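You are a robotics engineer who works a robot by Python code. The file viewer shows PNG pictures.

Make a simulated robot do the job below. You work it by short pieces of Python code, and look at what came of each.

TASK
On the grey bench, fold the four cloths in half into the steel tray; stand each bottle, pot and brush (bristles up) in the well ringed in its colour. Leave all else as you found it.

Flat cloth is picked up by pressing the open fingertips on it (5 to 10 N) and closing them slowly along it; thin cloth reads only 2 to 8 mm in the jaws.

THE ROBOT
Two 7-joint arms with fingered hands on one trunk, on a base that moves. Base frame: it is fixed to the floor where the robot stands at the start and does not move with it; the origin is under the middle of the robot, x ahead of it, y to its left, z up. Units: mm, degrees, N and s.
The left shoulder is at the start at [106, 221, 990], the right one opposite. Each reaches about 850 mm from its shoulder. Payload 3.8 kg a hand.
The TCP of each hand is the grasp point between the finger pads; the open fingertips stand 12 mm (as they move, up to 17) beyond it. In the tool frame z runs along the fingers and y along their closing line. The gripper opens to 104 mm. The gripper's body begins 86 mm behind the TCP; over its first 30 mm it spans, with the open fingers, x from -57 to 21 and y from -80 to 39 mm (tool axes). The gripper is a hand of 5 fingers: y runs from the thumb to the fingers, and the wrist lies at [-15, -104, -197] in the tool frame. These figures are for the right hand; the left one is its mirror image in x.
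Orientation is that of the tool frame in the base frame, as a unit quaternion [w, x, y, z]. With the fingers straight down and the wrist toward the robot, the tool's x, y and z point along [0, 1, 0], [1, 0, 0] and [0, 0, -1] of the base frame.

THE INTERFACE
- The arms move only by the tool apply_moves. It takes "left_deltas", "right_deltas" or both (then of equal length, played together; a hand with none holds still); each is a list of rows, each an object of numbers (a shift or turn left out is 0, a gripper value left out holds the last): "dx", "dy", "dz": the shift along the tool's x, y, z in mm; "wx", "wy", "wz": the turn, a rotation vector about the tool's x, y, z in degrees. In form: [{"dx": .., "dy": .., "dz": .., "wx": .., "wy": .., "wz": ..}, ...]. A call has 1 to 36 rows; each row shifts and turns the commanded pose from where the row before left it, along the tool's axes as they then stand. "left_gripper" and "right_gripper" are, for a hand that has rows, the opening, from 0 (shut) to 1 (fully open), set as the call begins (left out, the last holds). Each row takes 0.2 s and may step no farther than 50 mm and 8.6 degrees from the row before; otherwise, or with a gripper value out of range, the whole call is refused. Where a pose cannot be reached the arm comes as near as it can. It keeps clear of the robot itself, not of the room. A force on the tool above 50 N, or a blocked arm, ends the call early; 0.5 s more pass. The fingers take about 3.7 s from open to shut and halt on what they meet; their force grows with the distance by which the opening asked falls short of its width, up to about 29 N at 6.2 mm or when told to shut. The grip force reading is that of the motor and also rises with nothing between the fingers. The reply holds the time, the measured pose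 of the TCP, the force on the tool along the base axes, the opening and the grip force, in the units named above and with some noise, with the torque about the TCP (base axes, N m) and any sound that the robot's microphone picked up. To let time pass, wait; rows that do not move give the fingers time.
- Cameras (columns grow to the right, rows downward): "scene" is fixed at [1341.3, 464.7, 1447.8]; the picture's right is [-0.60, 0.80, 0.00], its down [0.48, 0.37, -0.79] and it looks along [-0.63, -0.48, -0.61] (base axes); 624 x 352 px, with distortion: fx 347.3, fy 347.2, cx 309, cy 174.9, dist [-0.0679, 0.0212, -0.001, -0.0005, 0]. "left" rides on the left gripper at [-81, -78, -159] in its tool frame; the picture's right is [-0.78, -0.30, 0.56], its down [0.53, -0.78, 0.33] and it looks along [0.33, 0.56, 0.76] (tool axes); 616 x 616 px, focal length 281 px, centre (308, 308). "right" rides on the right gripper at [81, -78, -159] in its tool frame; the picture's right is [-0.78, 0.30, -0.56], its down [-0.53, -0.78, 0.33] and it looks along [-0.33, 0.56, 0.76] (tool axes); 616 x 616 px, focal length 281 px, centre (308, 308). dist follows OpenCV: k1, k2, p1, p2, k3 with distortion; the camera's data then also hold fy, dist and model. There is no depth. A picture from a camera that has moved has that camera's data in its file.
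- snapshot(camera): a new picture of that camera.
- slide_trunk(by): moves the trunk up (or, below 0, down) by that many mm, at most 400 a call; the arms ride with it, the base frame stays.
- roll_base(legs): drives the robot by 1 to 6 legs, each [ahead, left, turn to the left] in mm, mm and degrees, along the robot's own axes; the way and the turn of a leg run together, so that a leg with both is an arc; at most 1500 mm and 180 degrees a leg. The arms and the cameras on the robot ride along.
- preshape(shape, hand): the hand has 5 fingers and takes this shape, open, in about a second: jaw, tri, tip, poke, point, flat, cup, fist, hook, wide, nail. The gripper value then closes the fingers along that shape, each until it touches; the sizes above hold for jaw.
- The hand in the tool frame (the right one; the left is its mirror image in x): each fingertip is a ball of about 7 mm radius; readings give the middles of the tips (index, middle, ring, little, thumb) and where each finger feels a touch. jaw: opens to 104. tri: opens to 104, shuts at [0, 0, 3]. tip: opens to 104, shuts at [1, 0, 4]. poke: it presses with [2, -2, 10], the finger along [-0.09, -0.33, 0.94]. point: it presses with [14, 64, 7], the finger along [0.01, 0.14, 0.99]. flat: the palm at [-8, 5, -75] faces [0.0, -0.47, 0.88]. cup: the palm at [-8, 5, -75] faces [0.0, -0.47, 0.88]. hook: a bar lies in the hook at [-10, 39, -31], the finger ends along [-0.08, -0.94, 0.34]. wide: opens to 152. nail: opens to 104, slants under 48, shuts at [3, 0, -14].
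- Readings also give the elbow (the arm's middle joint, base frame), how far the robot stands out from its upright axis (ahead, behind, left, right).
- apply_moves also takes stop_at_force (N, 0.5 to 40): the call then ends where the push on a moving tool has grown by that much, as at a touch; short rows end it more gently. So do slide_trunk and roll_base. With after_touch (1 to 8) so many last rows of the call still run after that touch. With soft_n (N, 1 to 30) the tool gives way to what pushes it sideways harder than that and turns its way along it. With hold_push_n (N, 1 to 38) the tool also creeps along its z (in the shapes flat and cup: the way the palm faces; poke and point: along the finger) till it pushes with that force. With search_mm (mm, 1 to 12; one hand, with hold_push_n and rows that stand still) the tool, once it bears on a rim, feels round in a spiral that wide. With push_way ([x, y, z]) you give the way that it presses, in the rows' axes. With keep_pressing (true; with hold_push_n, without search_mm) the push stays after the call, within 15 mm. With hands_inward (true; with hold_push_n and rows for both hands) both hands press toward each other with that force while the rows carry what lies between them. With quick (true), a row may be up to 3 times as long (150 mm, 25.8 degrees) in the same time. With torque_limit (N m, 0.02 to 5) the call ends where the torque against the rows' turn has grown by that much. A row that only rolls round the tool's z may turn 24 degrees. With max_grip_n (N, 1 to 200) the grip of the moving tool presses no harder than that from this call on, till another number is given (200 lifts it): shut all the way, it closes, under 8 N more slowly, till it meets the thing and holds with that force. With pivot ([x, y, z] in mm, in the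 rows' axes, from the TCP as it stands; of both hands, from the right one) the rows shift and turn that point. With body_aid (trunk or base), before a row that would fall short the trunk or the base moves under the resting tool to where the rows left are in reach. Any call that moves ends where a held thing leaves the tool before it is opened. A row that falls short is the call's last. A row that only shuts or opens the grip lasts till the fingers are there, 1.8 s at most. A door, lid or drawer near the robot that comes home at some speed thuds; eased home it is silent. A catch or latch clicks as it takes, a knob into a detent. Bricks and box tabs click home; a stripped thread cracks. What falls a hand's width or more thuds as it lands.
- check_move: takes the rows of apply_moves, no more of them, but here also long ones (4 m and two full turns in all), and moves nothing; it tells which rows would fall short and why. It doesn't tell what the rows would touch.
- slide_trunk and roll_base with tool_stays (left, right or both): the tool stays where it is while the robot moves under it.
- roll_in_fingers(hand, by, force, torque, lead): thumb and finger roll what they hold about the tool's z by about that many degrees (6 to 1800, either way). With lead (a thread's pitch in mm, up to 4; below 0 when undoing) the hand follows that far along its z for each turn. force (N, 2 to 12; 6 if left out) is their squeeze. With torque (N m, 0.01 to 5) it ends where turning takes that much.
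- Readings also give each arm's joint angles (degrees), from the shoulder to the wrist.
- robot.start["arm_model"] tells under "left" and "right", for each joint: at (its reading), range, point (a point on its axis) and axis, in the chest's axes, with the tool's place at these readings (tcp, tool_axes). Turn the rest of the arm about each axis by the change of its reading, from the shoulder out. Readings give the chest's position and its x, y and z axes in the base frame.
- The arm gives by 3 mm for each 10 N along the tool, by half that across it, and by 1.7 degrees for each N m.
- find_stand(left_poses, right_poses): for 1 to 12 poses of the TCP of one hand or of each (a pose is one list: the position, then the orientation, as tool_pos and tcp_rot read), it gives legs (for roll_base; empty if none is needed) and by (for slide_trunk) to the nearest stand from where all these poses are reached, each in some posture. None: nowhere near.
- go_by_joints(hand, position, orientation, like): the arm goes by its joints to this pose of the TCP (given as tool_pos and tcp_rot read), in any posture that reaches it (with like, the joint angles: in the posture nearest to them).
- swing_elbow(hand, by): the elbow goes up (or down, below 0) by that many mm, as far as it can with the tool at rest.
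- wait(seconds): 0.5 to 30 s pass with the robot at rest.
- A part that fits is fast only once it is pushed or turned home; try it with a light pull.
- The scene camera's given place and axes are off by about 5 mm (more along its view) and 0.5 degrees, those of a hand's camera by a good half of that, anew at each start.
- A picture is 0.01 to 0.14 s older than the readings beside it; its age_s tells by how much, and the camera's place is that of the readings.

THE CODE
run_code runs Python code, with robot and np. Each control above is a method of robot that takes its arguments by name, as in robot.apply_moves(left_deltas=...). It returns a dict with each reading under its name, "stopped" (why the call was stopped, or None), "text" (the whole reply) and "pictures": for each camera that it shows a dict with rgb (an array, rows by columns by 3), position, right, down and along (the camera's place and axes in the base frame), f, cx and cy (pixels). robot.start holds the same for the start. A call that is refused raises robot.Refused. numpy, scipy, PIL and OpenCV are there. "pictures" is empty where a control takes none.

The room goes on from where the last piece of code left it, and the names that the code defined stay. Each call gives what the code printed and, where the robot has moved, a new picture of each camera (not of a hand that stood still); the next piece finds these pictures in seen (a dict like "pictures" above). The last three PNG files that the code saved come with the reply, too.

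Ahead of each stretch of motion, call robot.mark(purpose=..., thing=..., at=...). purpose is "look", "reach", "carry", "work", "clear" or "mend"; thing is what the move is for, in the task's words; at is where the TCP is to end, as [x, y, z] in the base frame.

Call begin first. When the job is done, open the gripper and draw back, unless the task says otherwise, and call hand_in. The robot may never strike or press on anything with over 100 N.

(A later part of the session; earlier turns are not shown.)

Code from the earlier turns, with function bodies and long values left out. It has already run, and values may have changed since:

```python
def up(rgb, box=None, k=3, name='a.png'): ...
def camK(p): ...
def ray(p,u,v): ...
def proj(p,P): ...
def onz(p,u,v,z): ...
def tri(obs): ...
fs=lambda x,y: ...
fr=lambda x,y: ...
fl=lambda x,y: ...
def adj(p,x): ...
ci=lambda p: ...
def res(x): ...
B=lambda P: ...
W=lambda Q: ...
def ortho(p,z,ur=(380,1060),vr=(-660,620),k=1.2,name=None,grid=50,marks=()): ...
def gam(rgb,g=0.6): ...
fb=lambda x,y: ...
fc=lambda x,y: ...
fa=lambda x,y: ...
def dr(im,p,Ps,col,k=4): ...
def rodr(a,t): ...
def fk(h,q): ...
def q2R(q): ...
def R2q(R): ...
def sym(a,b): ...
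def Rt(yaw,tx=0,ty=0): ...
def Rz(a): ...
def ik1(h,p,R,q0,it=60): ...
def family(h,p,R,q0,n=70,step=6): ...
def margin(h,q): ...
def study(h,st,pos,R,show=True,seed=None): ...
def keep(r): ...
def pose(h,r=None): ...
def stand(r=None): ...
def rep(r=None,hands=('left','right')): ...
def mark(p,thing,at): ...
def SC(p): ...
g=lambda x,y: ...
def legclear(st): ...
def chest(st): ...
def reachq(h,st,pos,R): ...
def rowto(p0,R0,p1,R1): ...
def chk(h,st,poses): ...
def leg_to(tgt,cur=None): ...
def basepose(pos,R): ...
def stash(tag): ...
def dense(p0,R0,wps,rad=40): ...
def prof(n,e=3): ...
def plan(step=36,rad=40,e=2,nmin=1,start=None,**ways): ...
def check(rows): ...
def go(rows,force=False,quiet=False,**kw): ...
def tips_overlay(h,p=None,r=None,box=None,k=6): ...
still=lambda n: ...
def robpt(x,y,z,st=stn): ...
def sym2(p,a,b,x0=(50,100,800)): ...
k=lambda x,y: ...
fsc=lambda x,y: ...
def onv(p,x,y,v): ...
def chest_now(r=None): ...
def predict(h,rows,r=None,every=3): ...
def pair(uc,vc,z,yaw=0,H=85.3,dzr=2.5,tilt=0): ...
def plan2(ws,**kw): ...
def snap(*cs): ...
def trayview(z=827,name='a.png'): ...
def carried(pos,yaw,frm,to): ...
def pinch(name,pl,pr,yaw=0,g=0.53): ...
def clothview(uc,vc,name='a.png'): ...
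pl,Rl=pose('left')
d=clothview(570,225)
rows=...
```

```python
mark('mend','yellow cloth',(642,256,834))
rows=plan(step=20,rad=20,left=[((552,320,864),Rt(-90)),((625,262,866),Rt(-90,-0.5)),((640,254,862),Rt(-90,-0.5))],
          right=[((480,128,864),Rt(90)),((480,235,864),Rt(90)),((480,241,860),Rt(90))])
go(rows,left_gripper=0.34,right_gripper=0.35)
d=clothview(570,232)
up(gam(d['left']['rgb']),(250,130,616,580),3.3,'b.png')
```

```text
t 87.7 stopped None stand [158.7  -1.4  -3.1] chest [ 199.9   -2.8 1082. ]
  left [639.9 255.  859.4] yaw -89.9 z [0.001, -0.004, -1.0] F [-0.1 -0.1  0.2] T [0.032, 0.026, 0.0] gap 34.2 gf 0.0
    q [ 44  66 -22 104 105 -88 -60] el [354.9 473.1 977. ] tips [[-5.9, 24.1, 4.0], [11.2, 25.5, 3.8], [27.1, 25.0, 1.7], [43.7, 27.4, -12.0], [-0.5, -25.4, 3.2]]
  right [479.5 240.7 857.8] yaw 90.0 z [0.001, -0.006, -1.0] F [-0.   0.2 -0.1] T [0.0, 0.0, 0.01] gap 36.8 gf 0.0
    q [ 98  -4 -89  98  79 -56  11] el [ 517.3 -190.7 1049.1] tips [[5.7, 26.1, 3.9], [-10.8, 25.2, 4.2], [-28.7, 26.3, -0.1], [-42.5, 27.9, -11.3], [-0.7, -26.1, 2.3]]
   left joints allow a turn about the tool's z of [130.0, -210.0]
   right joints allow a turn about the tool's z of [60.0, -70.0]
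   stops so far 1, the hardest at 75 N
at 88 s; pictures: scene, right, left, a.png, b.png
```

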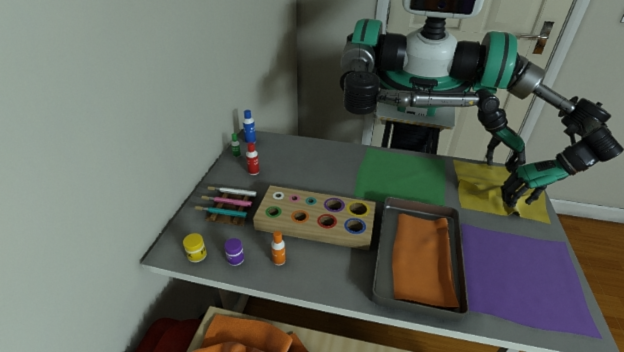

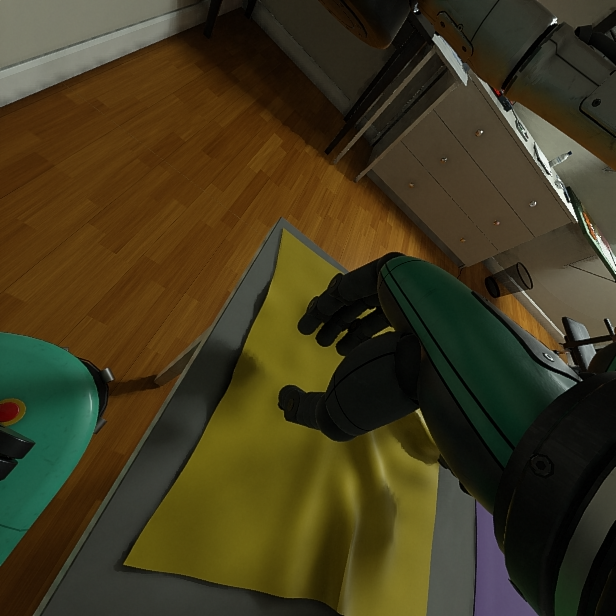

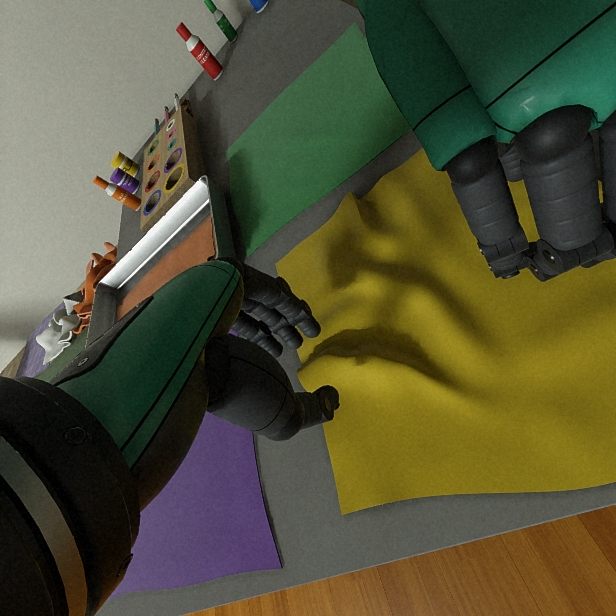

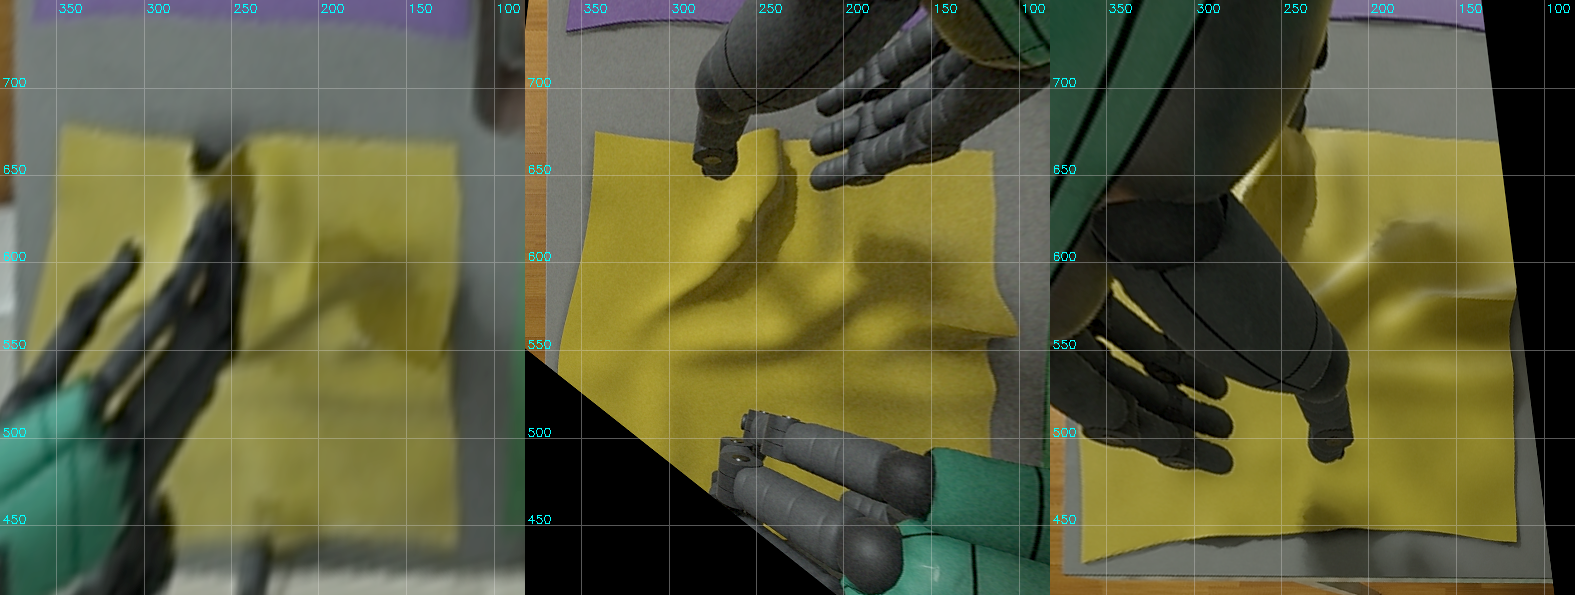

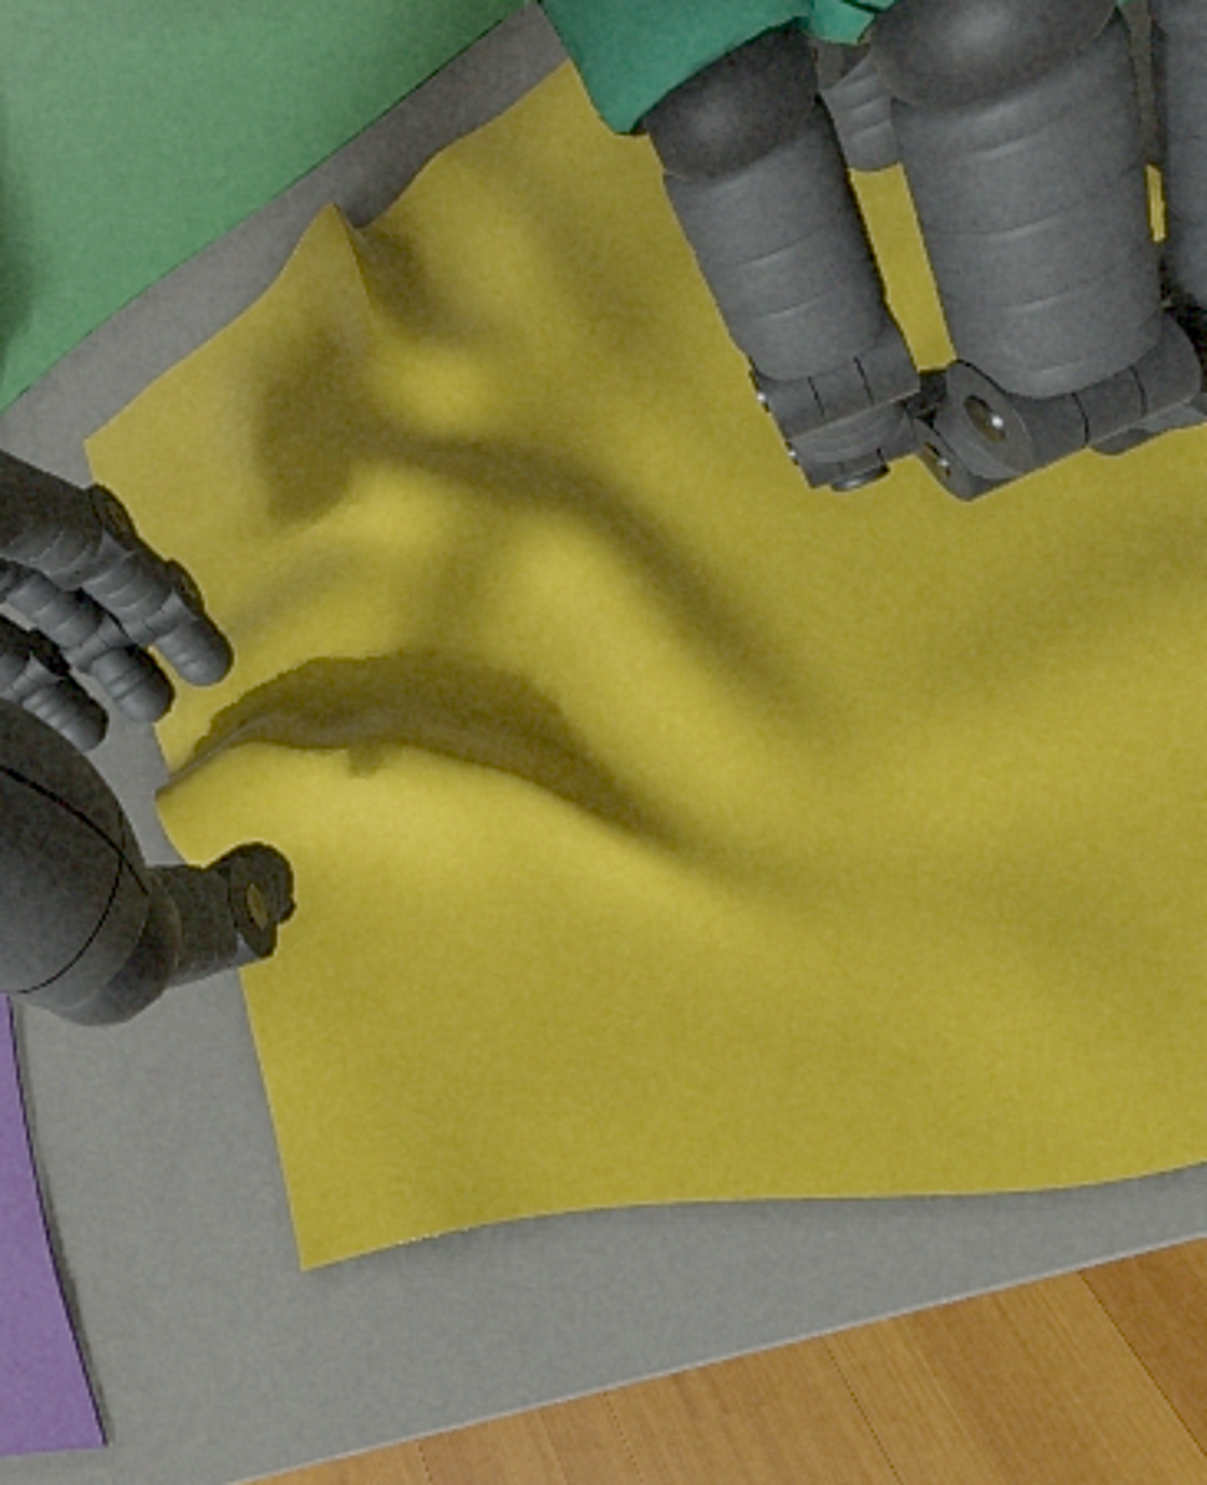

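```python
go(plan(step=9,left=[((632,252,839),Rt(-90,0.3))],right=[((476,240.5,841),Rt(90))]),quiet=True)
r=keep(robot.apply_moves(left_deltas=still(5),right_deltas=still(5),hold_push_n=5.5)); rep()
pl,Rl=pose('left')
rows=plan(step=3,nmin=14,left=[(pl+[16,-8,0],Rl)]); rows['right_deltas']=still(len(rows['left_deltas']))
go(rows,hold_push_n=5.5,left_gripper=0.9)
d=clothview(570,228)
up(gam(d['left']['rgb']),(250,130,616,580),3.3,'b.png')
```

```text
t 90.4 stopped None stand [158.7  -1.4  -3.1] chest [ 199.4   -3.1 1082.2]
  left [632.1 252.3 832.5] yaw -89.9 z [-0.002, 0.0, -1.0] F [-1.4 -0.   5.3] T [-0.053, 0.02, 0.01] gap 35.1 gf 0.0
    q [ 40  67 -22 106 104 -84 -62] el [345.3 475.3 974. ] tips [[-5.9, 24.1, 4.0], [11.4, 24.0, 3.8], [27.1, 25.0, 1.7], [43.7, 27.4, -12.0], [-0.5, -25.4, 3.2]]
  right [475.8 240.8 835.6] yaw 89.9 z [-0.001, 0.006, -1.0] F [1.7 0.1 6.3] T [0.032, 0.025, 0.03] gap 37.1 gf 0.2
    q [ 96  -4 -92  99  76 -53  12] el [ 515.5 -192.  1036.1] tips [[6.2, 24.6, 5.1], [-10.8, 25.2, 4.2], [-28.7, 26.3, -0.1], [-42.5, 27.9, -11.3], [0.1, -27.1, 2.9]]
   left_mean force [-0.1, -0.39, 2.77]
   right_mean force [0.79, 0.38, 3.24]
   left joints allow a turn about the tool's z of [130.0, -120.0]
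   right joints allow a turn about the tool's z of [70.0, -70.0]
   stops so far 1, the hardest at 75 N
t 94.3 stopped None stand [158.7  -1.4  -3.1] chest [ 199.    -3.1 1082.2]
  left [646.2 243.5 832.8] yaw -90.4 z [-0.003, -0.003, -1.0] F [-3.5  0.1  5. ] T [-0.19, 0.036, 0.171] gap 93.4 gf 0.0
    q [ 44  63 -24 102 102 -86 -62] el [361.3 464.8 963. ] tips [[-6.9, 54.0, 4.2], [10.5, 54.1, 4.4], [26.8, 53.4, 0.2], [41.5, 52.5, -17.6], [0.2, -55.2, 2.5]]
  right [475.5 240.8 835.3] yaw 89.9 z [-0.001, 0.006, -1.0] F [0.2 0.5 4.5] T [-0.101, 0.054, 0.0] gap 36.8 gf 10.5
    q [ 96  -4 -92  98  76 -53  12] el [ 515.5 -192.  1036.1] tips [[6.2, 24.6, 5.1], [-10.7, 24.2, 4.6], [-27.7, 21.8, -0.6], [-42.4, 22.8, -11.9], [1.2, -24.2, 2.2]]
   left joints allow a turn about the tool's z of [130.0, -140.0]
   right joints allow a turn about the tool's z of [70.0, -70.0]
   stops so far 1, the hardest at 75 N
at 95 s; pictures: scene, right, left, a.png, b.png
```

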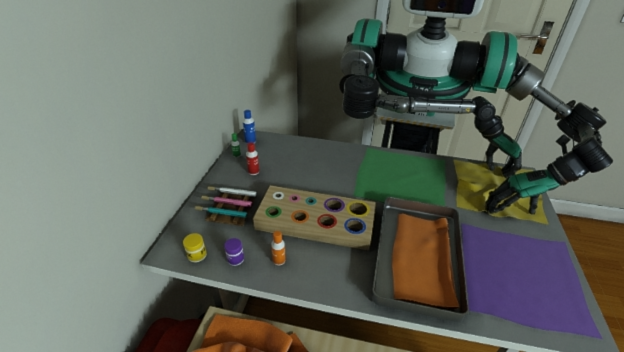

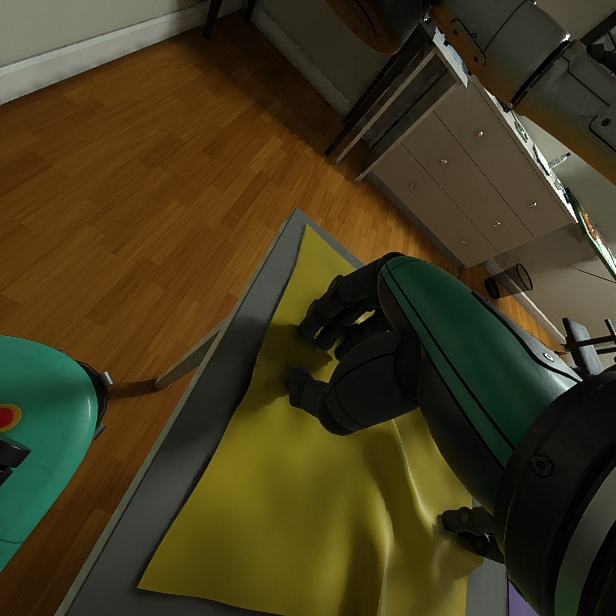

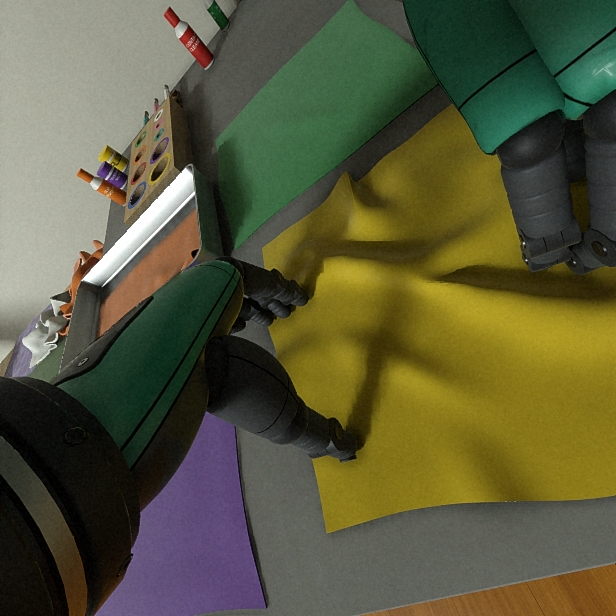

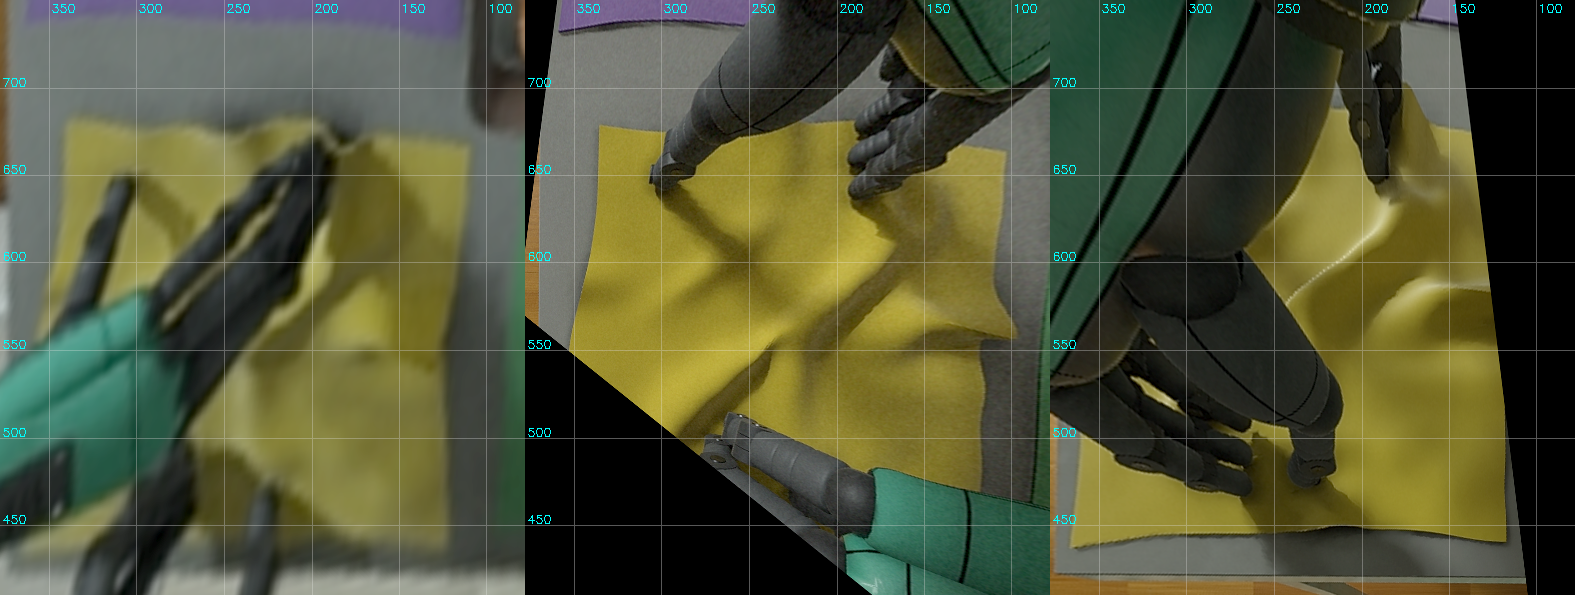

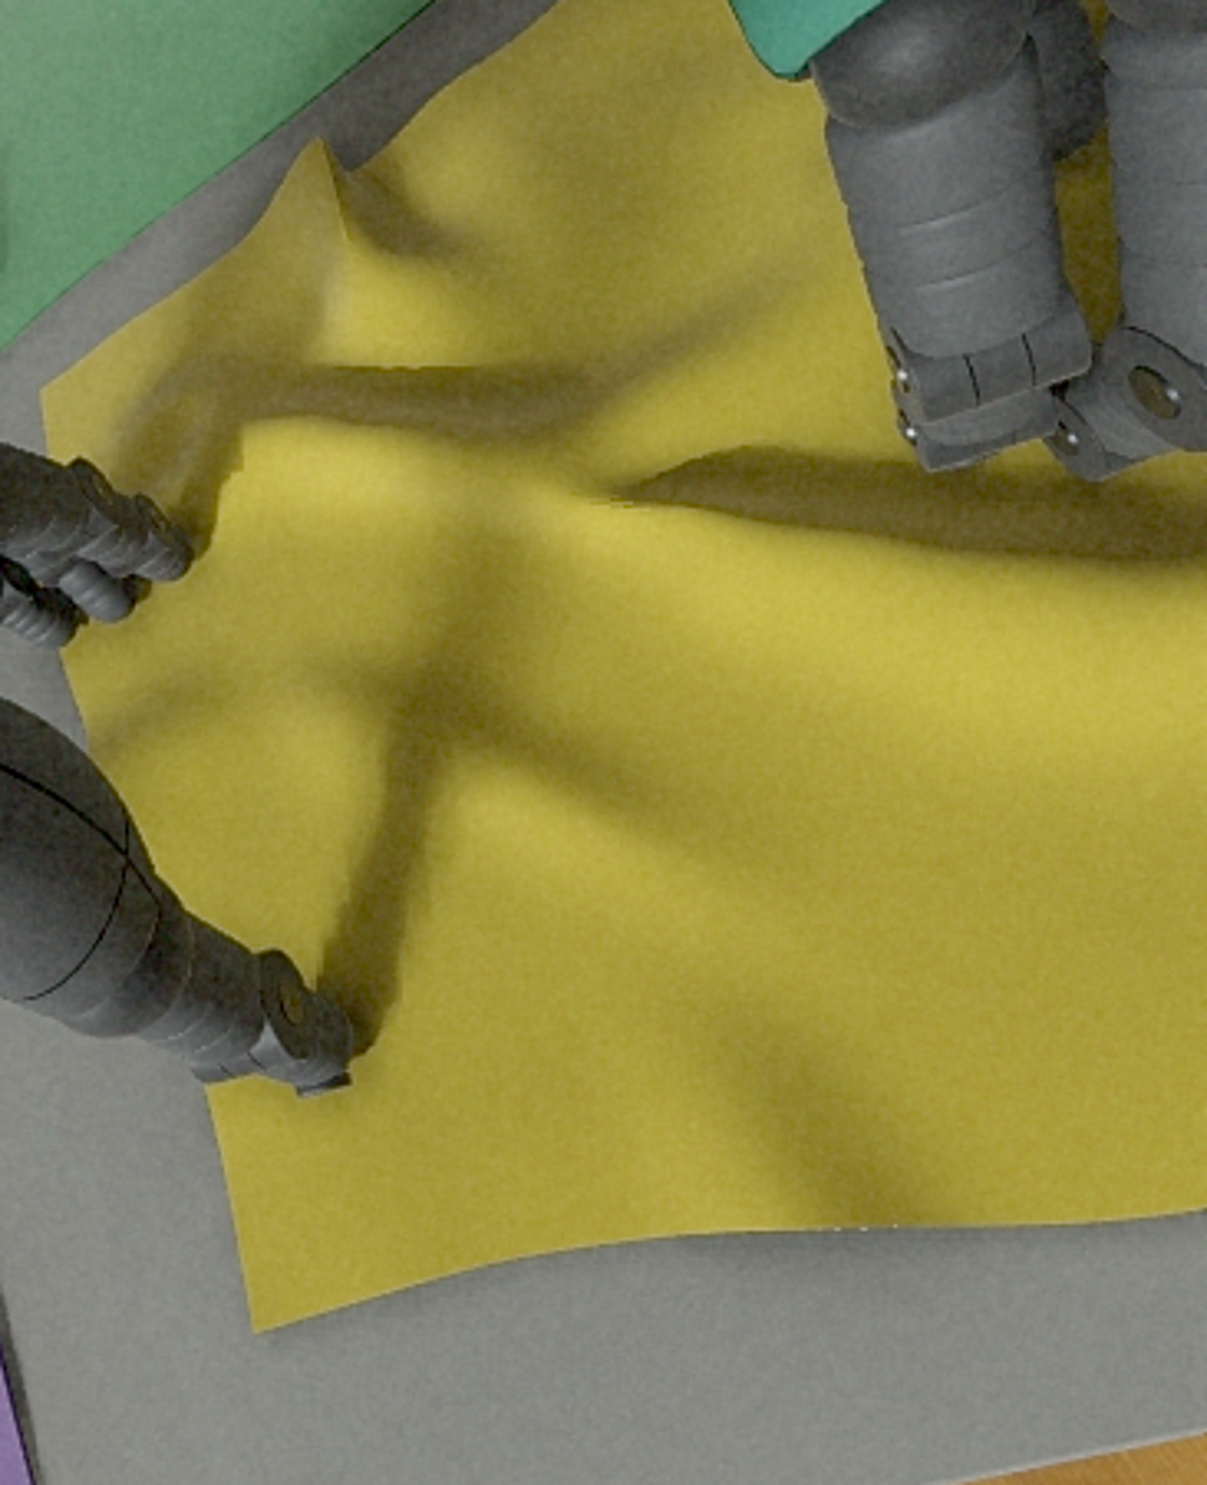

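```python
mark('reach','yellow cloth',(646,213,834))
rows=plan(step=5,nmin=13,rad=8,left=[((646,240,848),Rt(-92)),((646,214,848),Rt(-97,-0.3)),((646,213,839),Rt(-97,-0.3))])
go(rows,quiet=True,left_gripper=0.35,max_grip_n=200)
r=keep(robot.apply_moves(left_deltas=still(6),right_deltas=[{'wx':-0.25}]+still(5),hold_push_n=7,max_grip_n=200)); rep()
d=clothview(570,228)
```

```text
t 99.2 stopped None stand [158.7  -1.4  -3.1] chest [ 199.3   -2.6 1082.1]
  left [647.6 212.9 832.6] yaw -96.4 z [0.002, 0.001, -1.0] F [-0.2  0.2  6.3] T [-0.066, 0.073, -0.0] gap 38.0 gf 0.1
    q [ 49  57 -28 102 100 -90 -62] el [383.8 446.9 950.1] tips [[-5.9, 25.0, 3.8], [11.1, 25.2, 2.9], [27.0, 26.5, -0.1], [43.5, 28.0, -12.7], [-0.6, -25.7, 3.2]]
  right [475.4 241.9 835.1] yaw 90.0 z [-0.003, 0.007, -1.0] F [0.2 3.1 5.9] T [-0.071, 0.012, 0.03] gap 25.5 gf 0.5
    q [ 96  -4 -92  99  76 -53  12] el [ 515.5 -192.1 1035.2] tips [[5.5, 20.9, 3.5], [-11.5, 20.5, 3.2], [-29.5, 13.7, -0.5], [-41.9, 16.3, -12.6], [-0.3, -15.3, 1.9]]
   left_mean force [0.1, -0.12, 4.78]
   right_mean force [-1.09, 2.95, 7.0]
   left joints allow a turn about the tool's z of [130.0, -110.0]
   right joints allow a turn about the tool's z of [70.0, -70.0]
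   stops so far 1, the hardest at 75 N
at 99 s; pictures: scene, right, left, a.png
```

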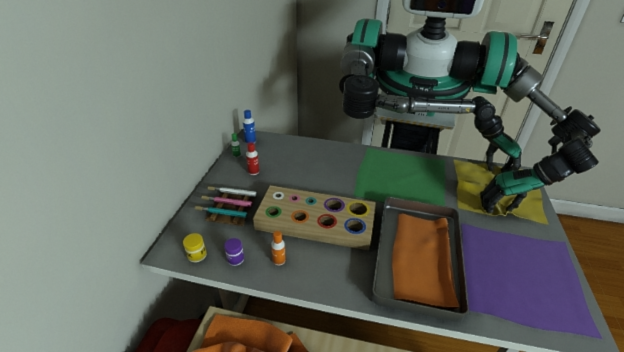

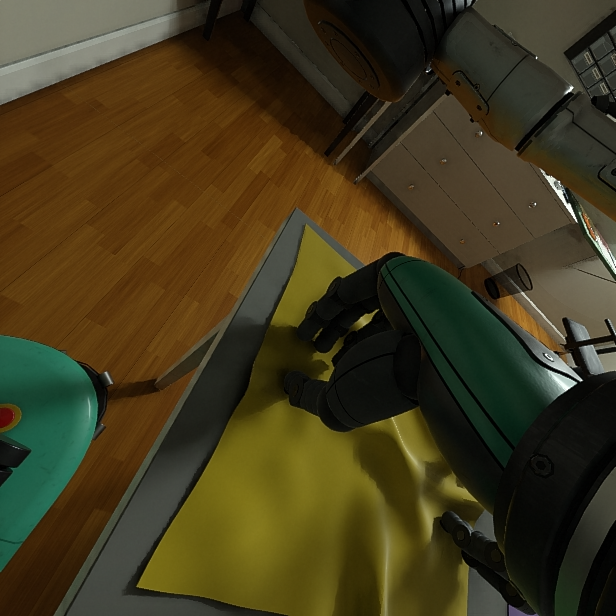

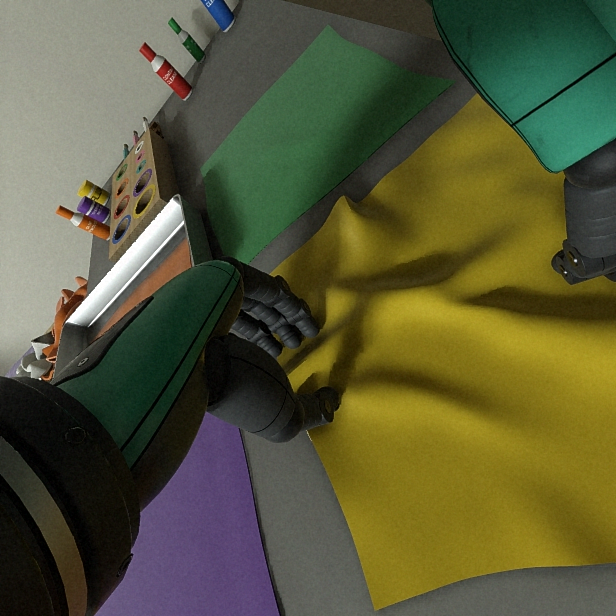

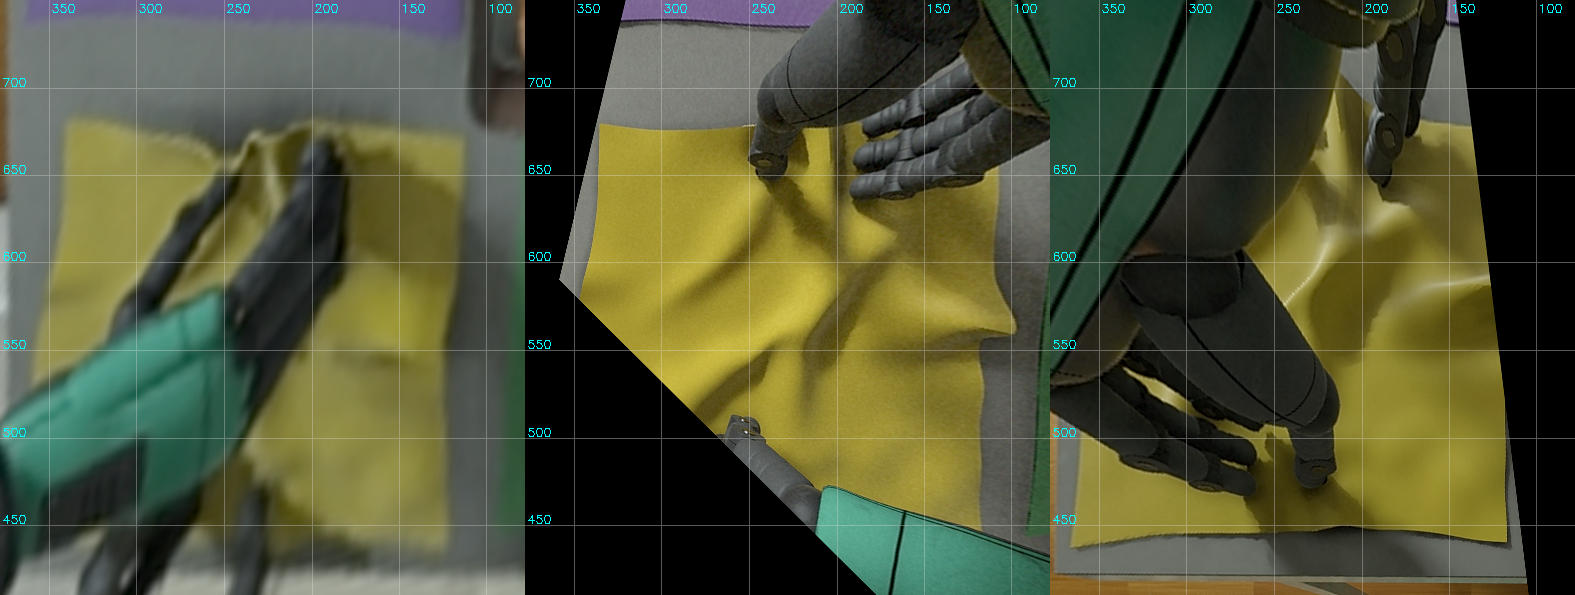

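```python
mark('reach','yellow cloth',(476,242.5,835))
rows=plan(step=3,nmin=6,rad=3,e=1,right=[((476,242.5,844),Rt(88,-0.2)),((476,242.5,840),Rt(88,-0.2))])
go(rows,quiet=True,right_gripper=0.47)
r=keep(robot.apply_moves(left_deltas=still(5),right_deltas=still(5),hold_push_n=7)); rep()
mark('work','yellow cloth',(476,242.5,835))
r=keep(robot.apply_moves(left_deltas=still(5),right_deltas=still(5),hold_push_n=7,left_gripper=0.2,right_gripper=0.24)); rep()
d=clothview(570,228)
up(gam(d['right']['rgb']),(200,250,400,450),6,'b.png')
up(gam(d['left']['rgb']),(250,260,450,460),6,'c.png')
```

```text
t 101.8 stopped None stand [158.7  -1.4  -3.1] chest [ 199.    -3.2 1082.2]
  left [647.9 212.9 833.2] yaw -96.4 z [0.002, -0.001, -1.0] F [0.9 0.8 7. ] T [-0.044, 0.038, -0.04] gap 36.5 gf 0.1
    q [ 49  57 -28 102 100 -90 -62] el [383.8 446.9 950.1] tips [[-5.8, 24.5, 4.4], [11.0, 24.9, 4.3], [27.0, 26.5, -0.1], [43.5, 28.0, -12.7], [-0.6, -25.7, 3.2]]
  right [476.2 241.7 835.3] yaw 88.1 z [-0.001, 0.006, -1.0] F [-0.3 -0.1  8.2] T [-0.004, 0.063, -0.03] gap 49.6 gf 0.2
    q [ 96  -4 -92  99  74 -54  15] el [ 515.4 -192.2 1035.2] tips [[5.6, 31.0, 3.7], [-10.2, 32.4, 4.1], [-27.9, 32.6, -0.1], [-42.9, 34.0, -12.7], [0.6, -32.2, 3.0]]
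   left_mean force [-0.42, 0.98, 7.46]
   right_mean force [0.55, 0.04, 6.16]
   left joints allow a turn about the tool's z of [130.0, -110.0]
   right joints allow a turn about the tool's z of [60.0, -70.0]
   stops so far 1, the hardest at 75 N
t 104.5 stopped None stand [158.7  -1.4  -3.1] chest [ 199.4   -3.3 1082.2]
  left [648.1 211.8 832.6] yaw -96.4 z [0.002, 0.001, -1.0] F [ 0.8 -2.4  7.2] T [-0.003, 0.041, -0.02] gap 9.6 gf 0.6
    q [ 49  57 -28 102  99 -90 -62] el [383.8 446.9 950.1] tips [[-6.1, 10.6, 3.5], [11.5, 11.1, 4.8], [26.4, 6.5, -0.2], [42.9, 8.6, -12.2], [0.5, -10.8, 1.7]]
  right [477.2 242.3 835.4] yaw 87.9 z [0.004, 0.009, -1.0] F [2.2 1.4 8. ] T [-0.089, 0.006, 0.05] gap 12.2 gf 0.7
    q [ 96  -4 -92  99  73 -54  15] el [ 515.6 -192.2 1035.9] tips [[5.8, 12.0, 3.7], [-11.5, 14.1, 2.6], [-27.3, 9.2, 0.9], [-43.3, 10.5, -12.7], [0.3, -11.9, 2.6]]
   left_mean force [1.91, -1.99, 7.94]
   right_mean force [1.33, 3.37, 7.7]
   left joints allow a turn about the tool's z of [130.0, -110.0]
   right joints allow a turn about the tool's z of [60.0, -70.0]
   stops so far 1, the hardest at 75 N
at 105 s; pictures: scene, right, left, a.png, b.png, c.png
```

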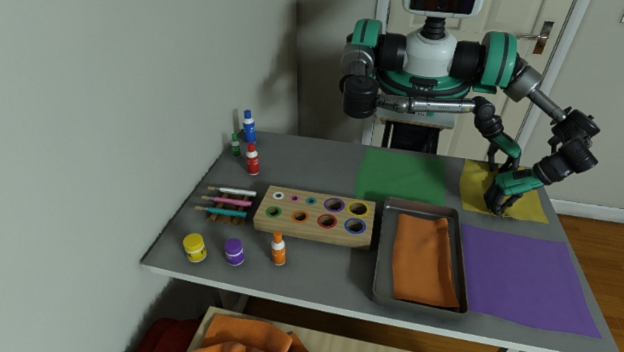

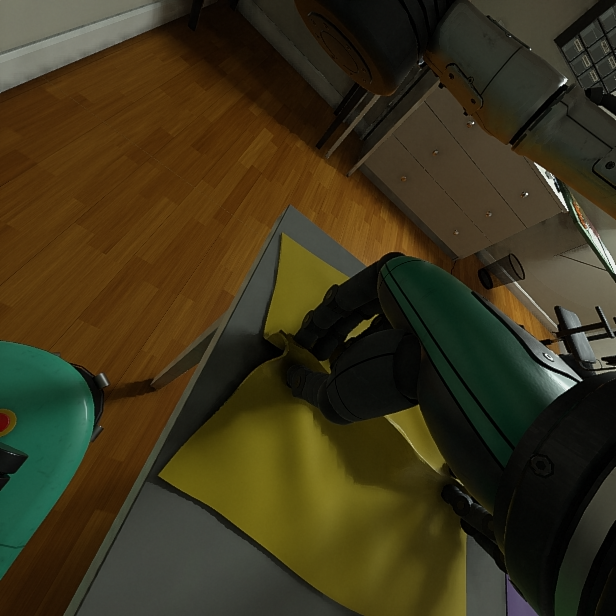

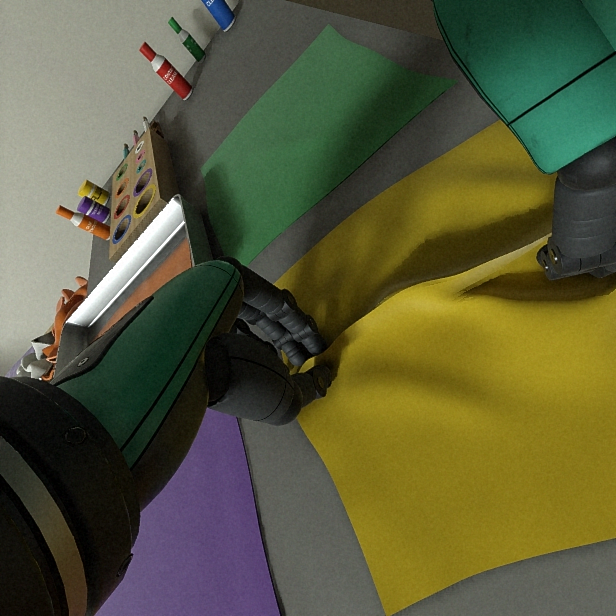

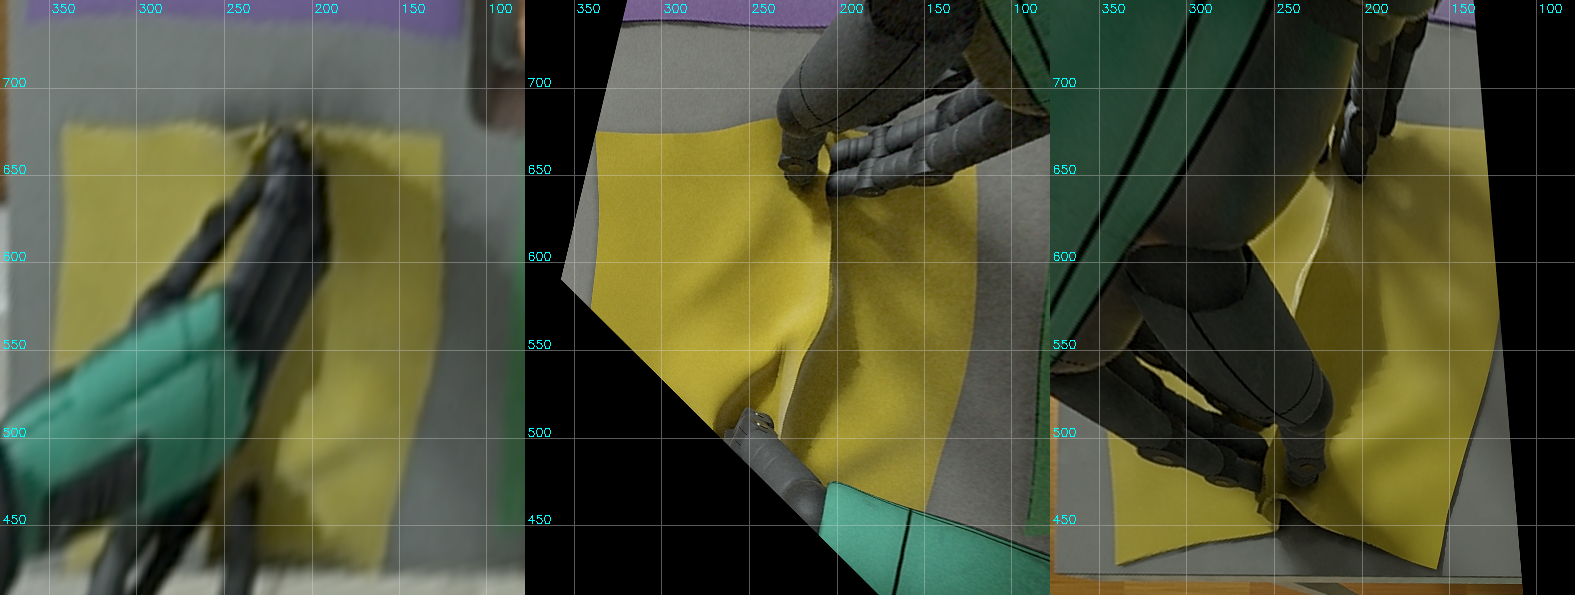

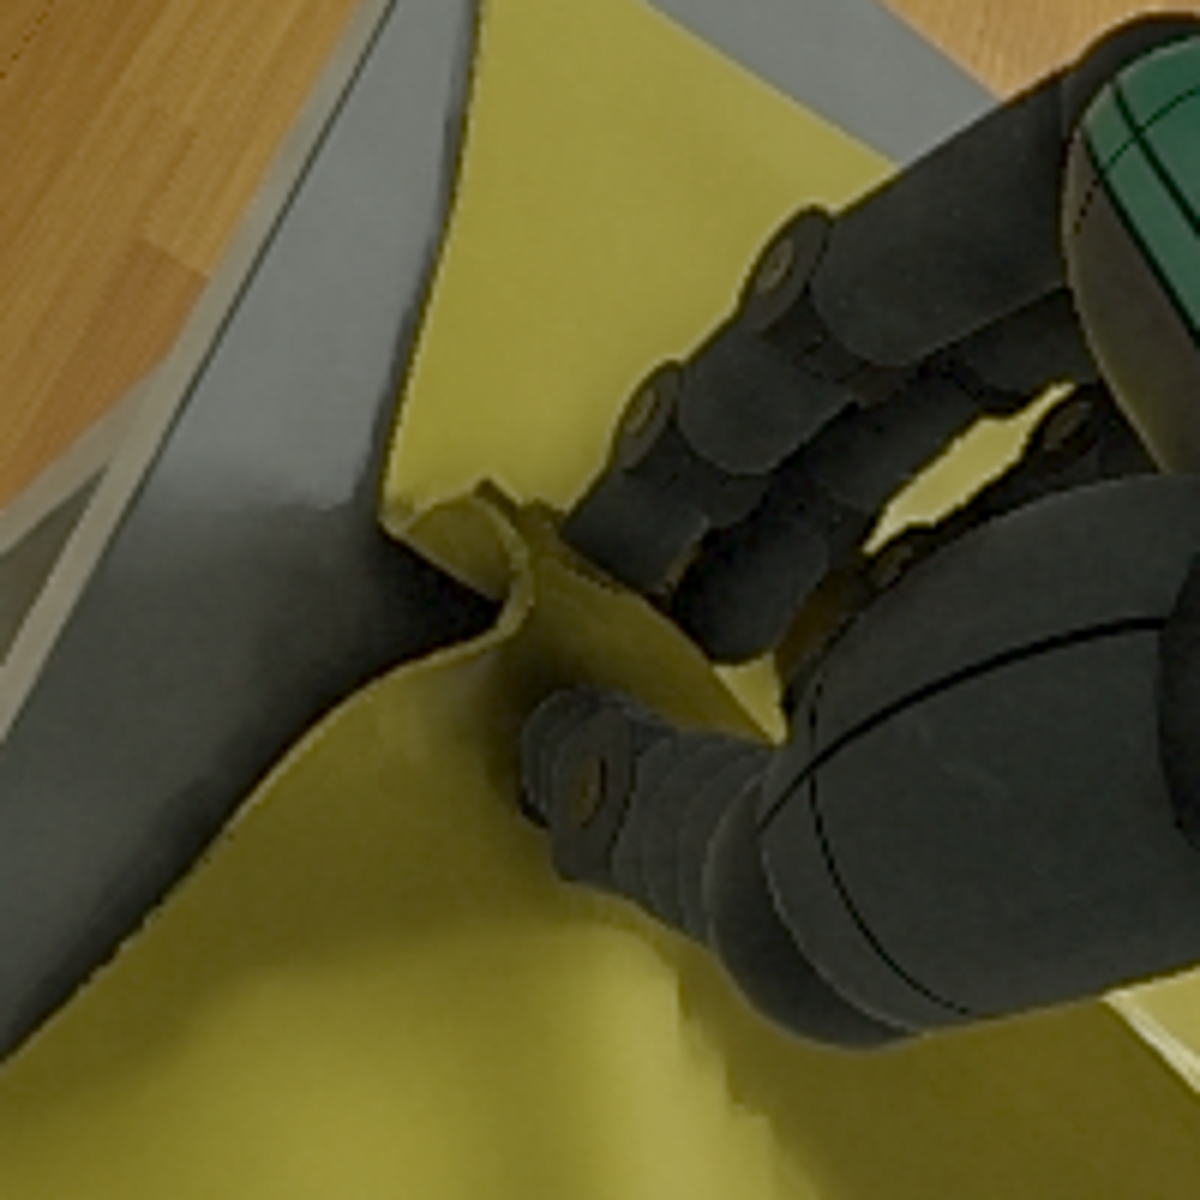

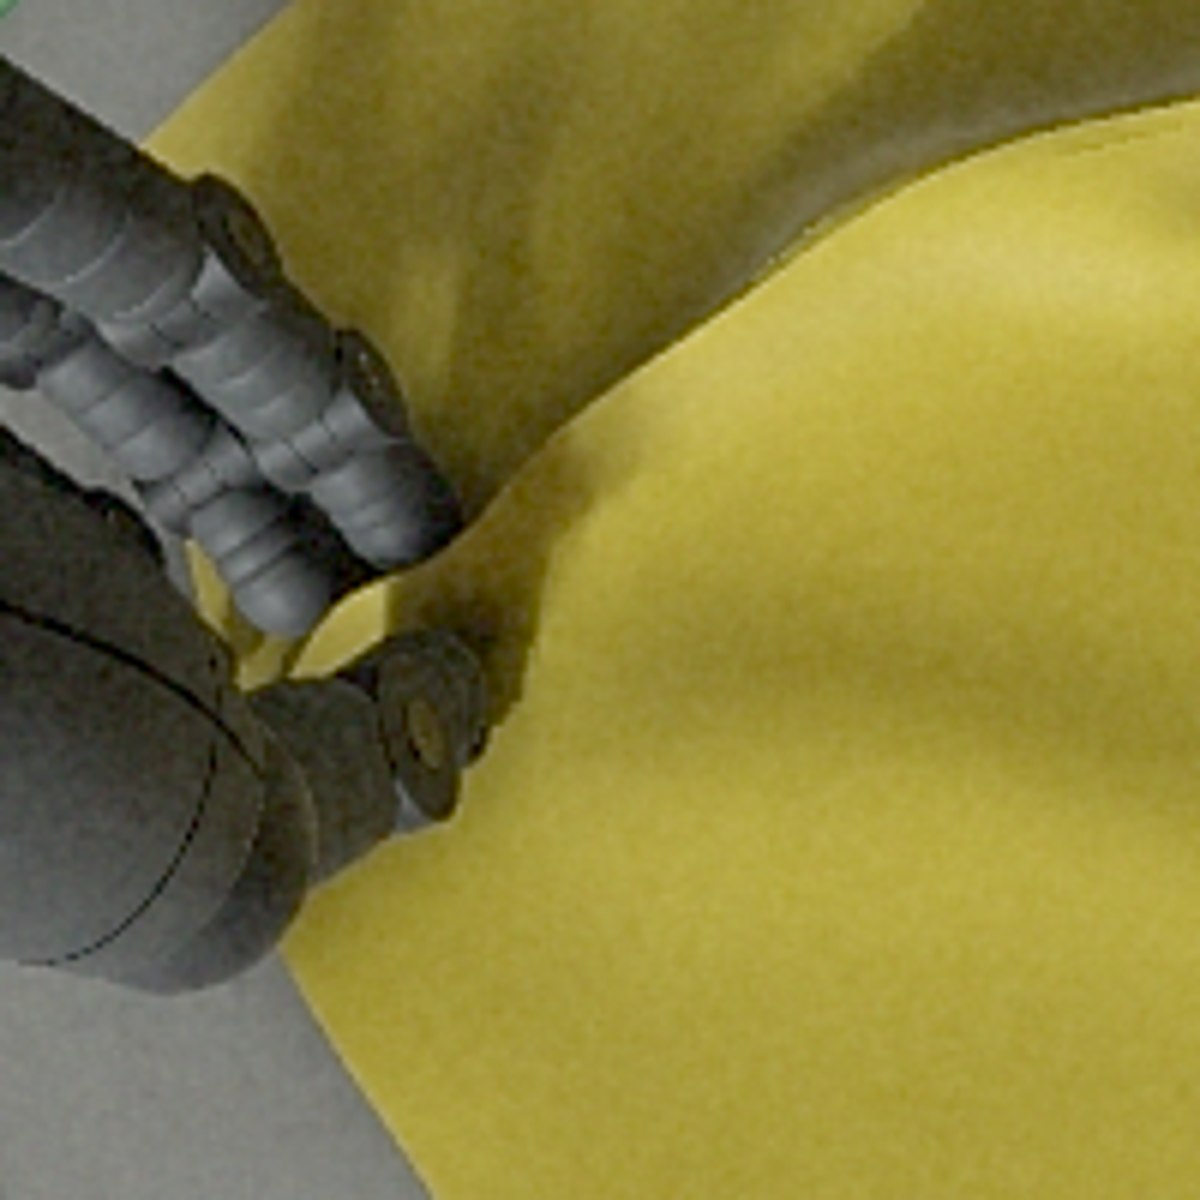

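```python
mark('work','yellow cloth',(647,216,833))
rows=plan(step=3,nmin=8,rad=3,e=1,left=[((647,213,843),Rt(-96,-0.6)),((647,216,843),Rt(-96,-0.6)),((647,216,838),Rt(-96,-0.6))])
go(rows,quiet=True,left_gripper=0.46)
r=keep(robot.apply_moves(left_deltas=still(5),hold_push_n=7)); rep()
r=keep(robot.apply_moves(left_deltas=still(5),hold_push_n=7,left_gripper=0.24)); rep()
d=clothview(570,228)
up(gam(d['right']['rgb']),(300,350,500,550),6,'b.png')
up(gam(d['left']['rgb']),(250,260,450,460),6,'c.png')
```

```text
t 108.0 stopped None stand [158.7  -1.4  -3.1] chest [ 199.4   -3.  1082.3]
  left [646.2 217.5 832.9] yaw -96.4 z [-0.0, -0.008, -1.0] F [-0.3  0.7  7.2] T [-0.022, 0.035, 0.01] gap 47.8 gf 0.0
    q [ 48  58 -27 102 100 -90 -63] el [379.4 449.  950.9] tips [[-6.2, 30.5, 4.2], [11.2, 31.1, 4.7], [27.0, 30.5, -0.4], [41.6, 33.5, -11.8], [0.9, -33.1, 3.3]]
  right [477.  242.8 835.5] yaw 88.1 z [0.004, 0.009, -1.0] F [2.2 2.  7.7] T [-0.139, -0.003, 0.021] gap 10.7 gf 0.9
    q [ 96  -4 -92  99  73 -54  15] el [ 515.6 -192.2 1035.9] tips [[5.3, 12.2, 4.2], [-11.1, 12.0, 3.7], [-27.8, 6.7, 0.2], [-42.0, 8.9, -13.0], [0.1, -12.1, 1.0]]
   left_mean force [-0.33, -0.22, 5.69]
   right_mean force [1.1, 2.67, 7.62]
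   left joints allow a turn about the tool's z of [130.0, -110.0]
   stops so far 1, the hardest at 75 N
t 110.0 stopped None stand [158.7  -1.4  -3.1] chest [ 199.    -3.2 1082.3]
  left [646.5 216.3 832.2] yaw -96.3 z [-0.004, -0.014, -1.0] F [-0.3 -1.6  8.6] T [-0.057, -0.05, 0.009] gap 13.3 gf 1.0
    q [ 48  58 -27 102 100 -90 -63] el [380.4 448.6 950.1] tips [[-5.7, 11.1, 3.0], [10.5, 14.2, 2.5], [26.5, 9.5, 0.7], [43.9, 12.2, -12.6], [0.5, -11.3, 2.0]]
  right [477.1 242.6 835.5] yaw 88.1 z [0.004, 0.009, -1.0] F [1.6 2.1 7.6] T [-0.128, 0.023, 0.031] gap 10.7 gf 0.7
    q [ 96  -4 -92  99  74 -54  15] el [ 515.7 -192.3 1035.1] tips [[4.5, 13.4, 3.7], [-11.1, 12.0, 3.7], [-27.8, 6.7, 0.2], [-42.0, 8.9, -13.0], [0.1, -12.1, 1.0]]
   left_mean force [0.38, -1.3, 6.24]
   right_mean force [0.41, 2.27, 7.61]
   left joints allow a turn about the tool's z of [130.0, -110.0]
   stops so far 1, the hardest at 75 N
at 110 s; pictures: scene, left, a.png, b.png, c.png
```

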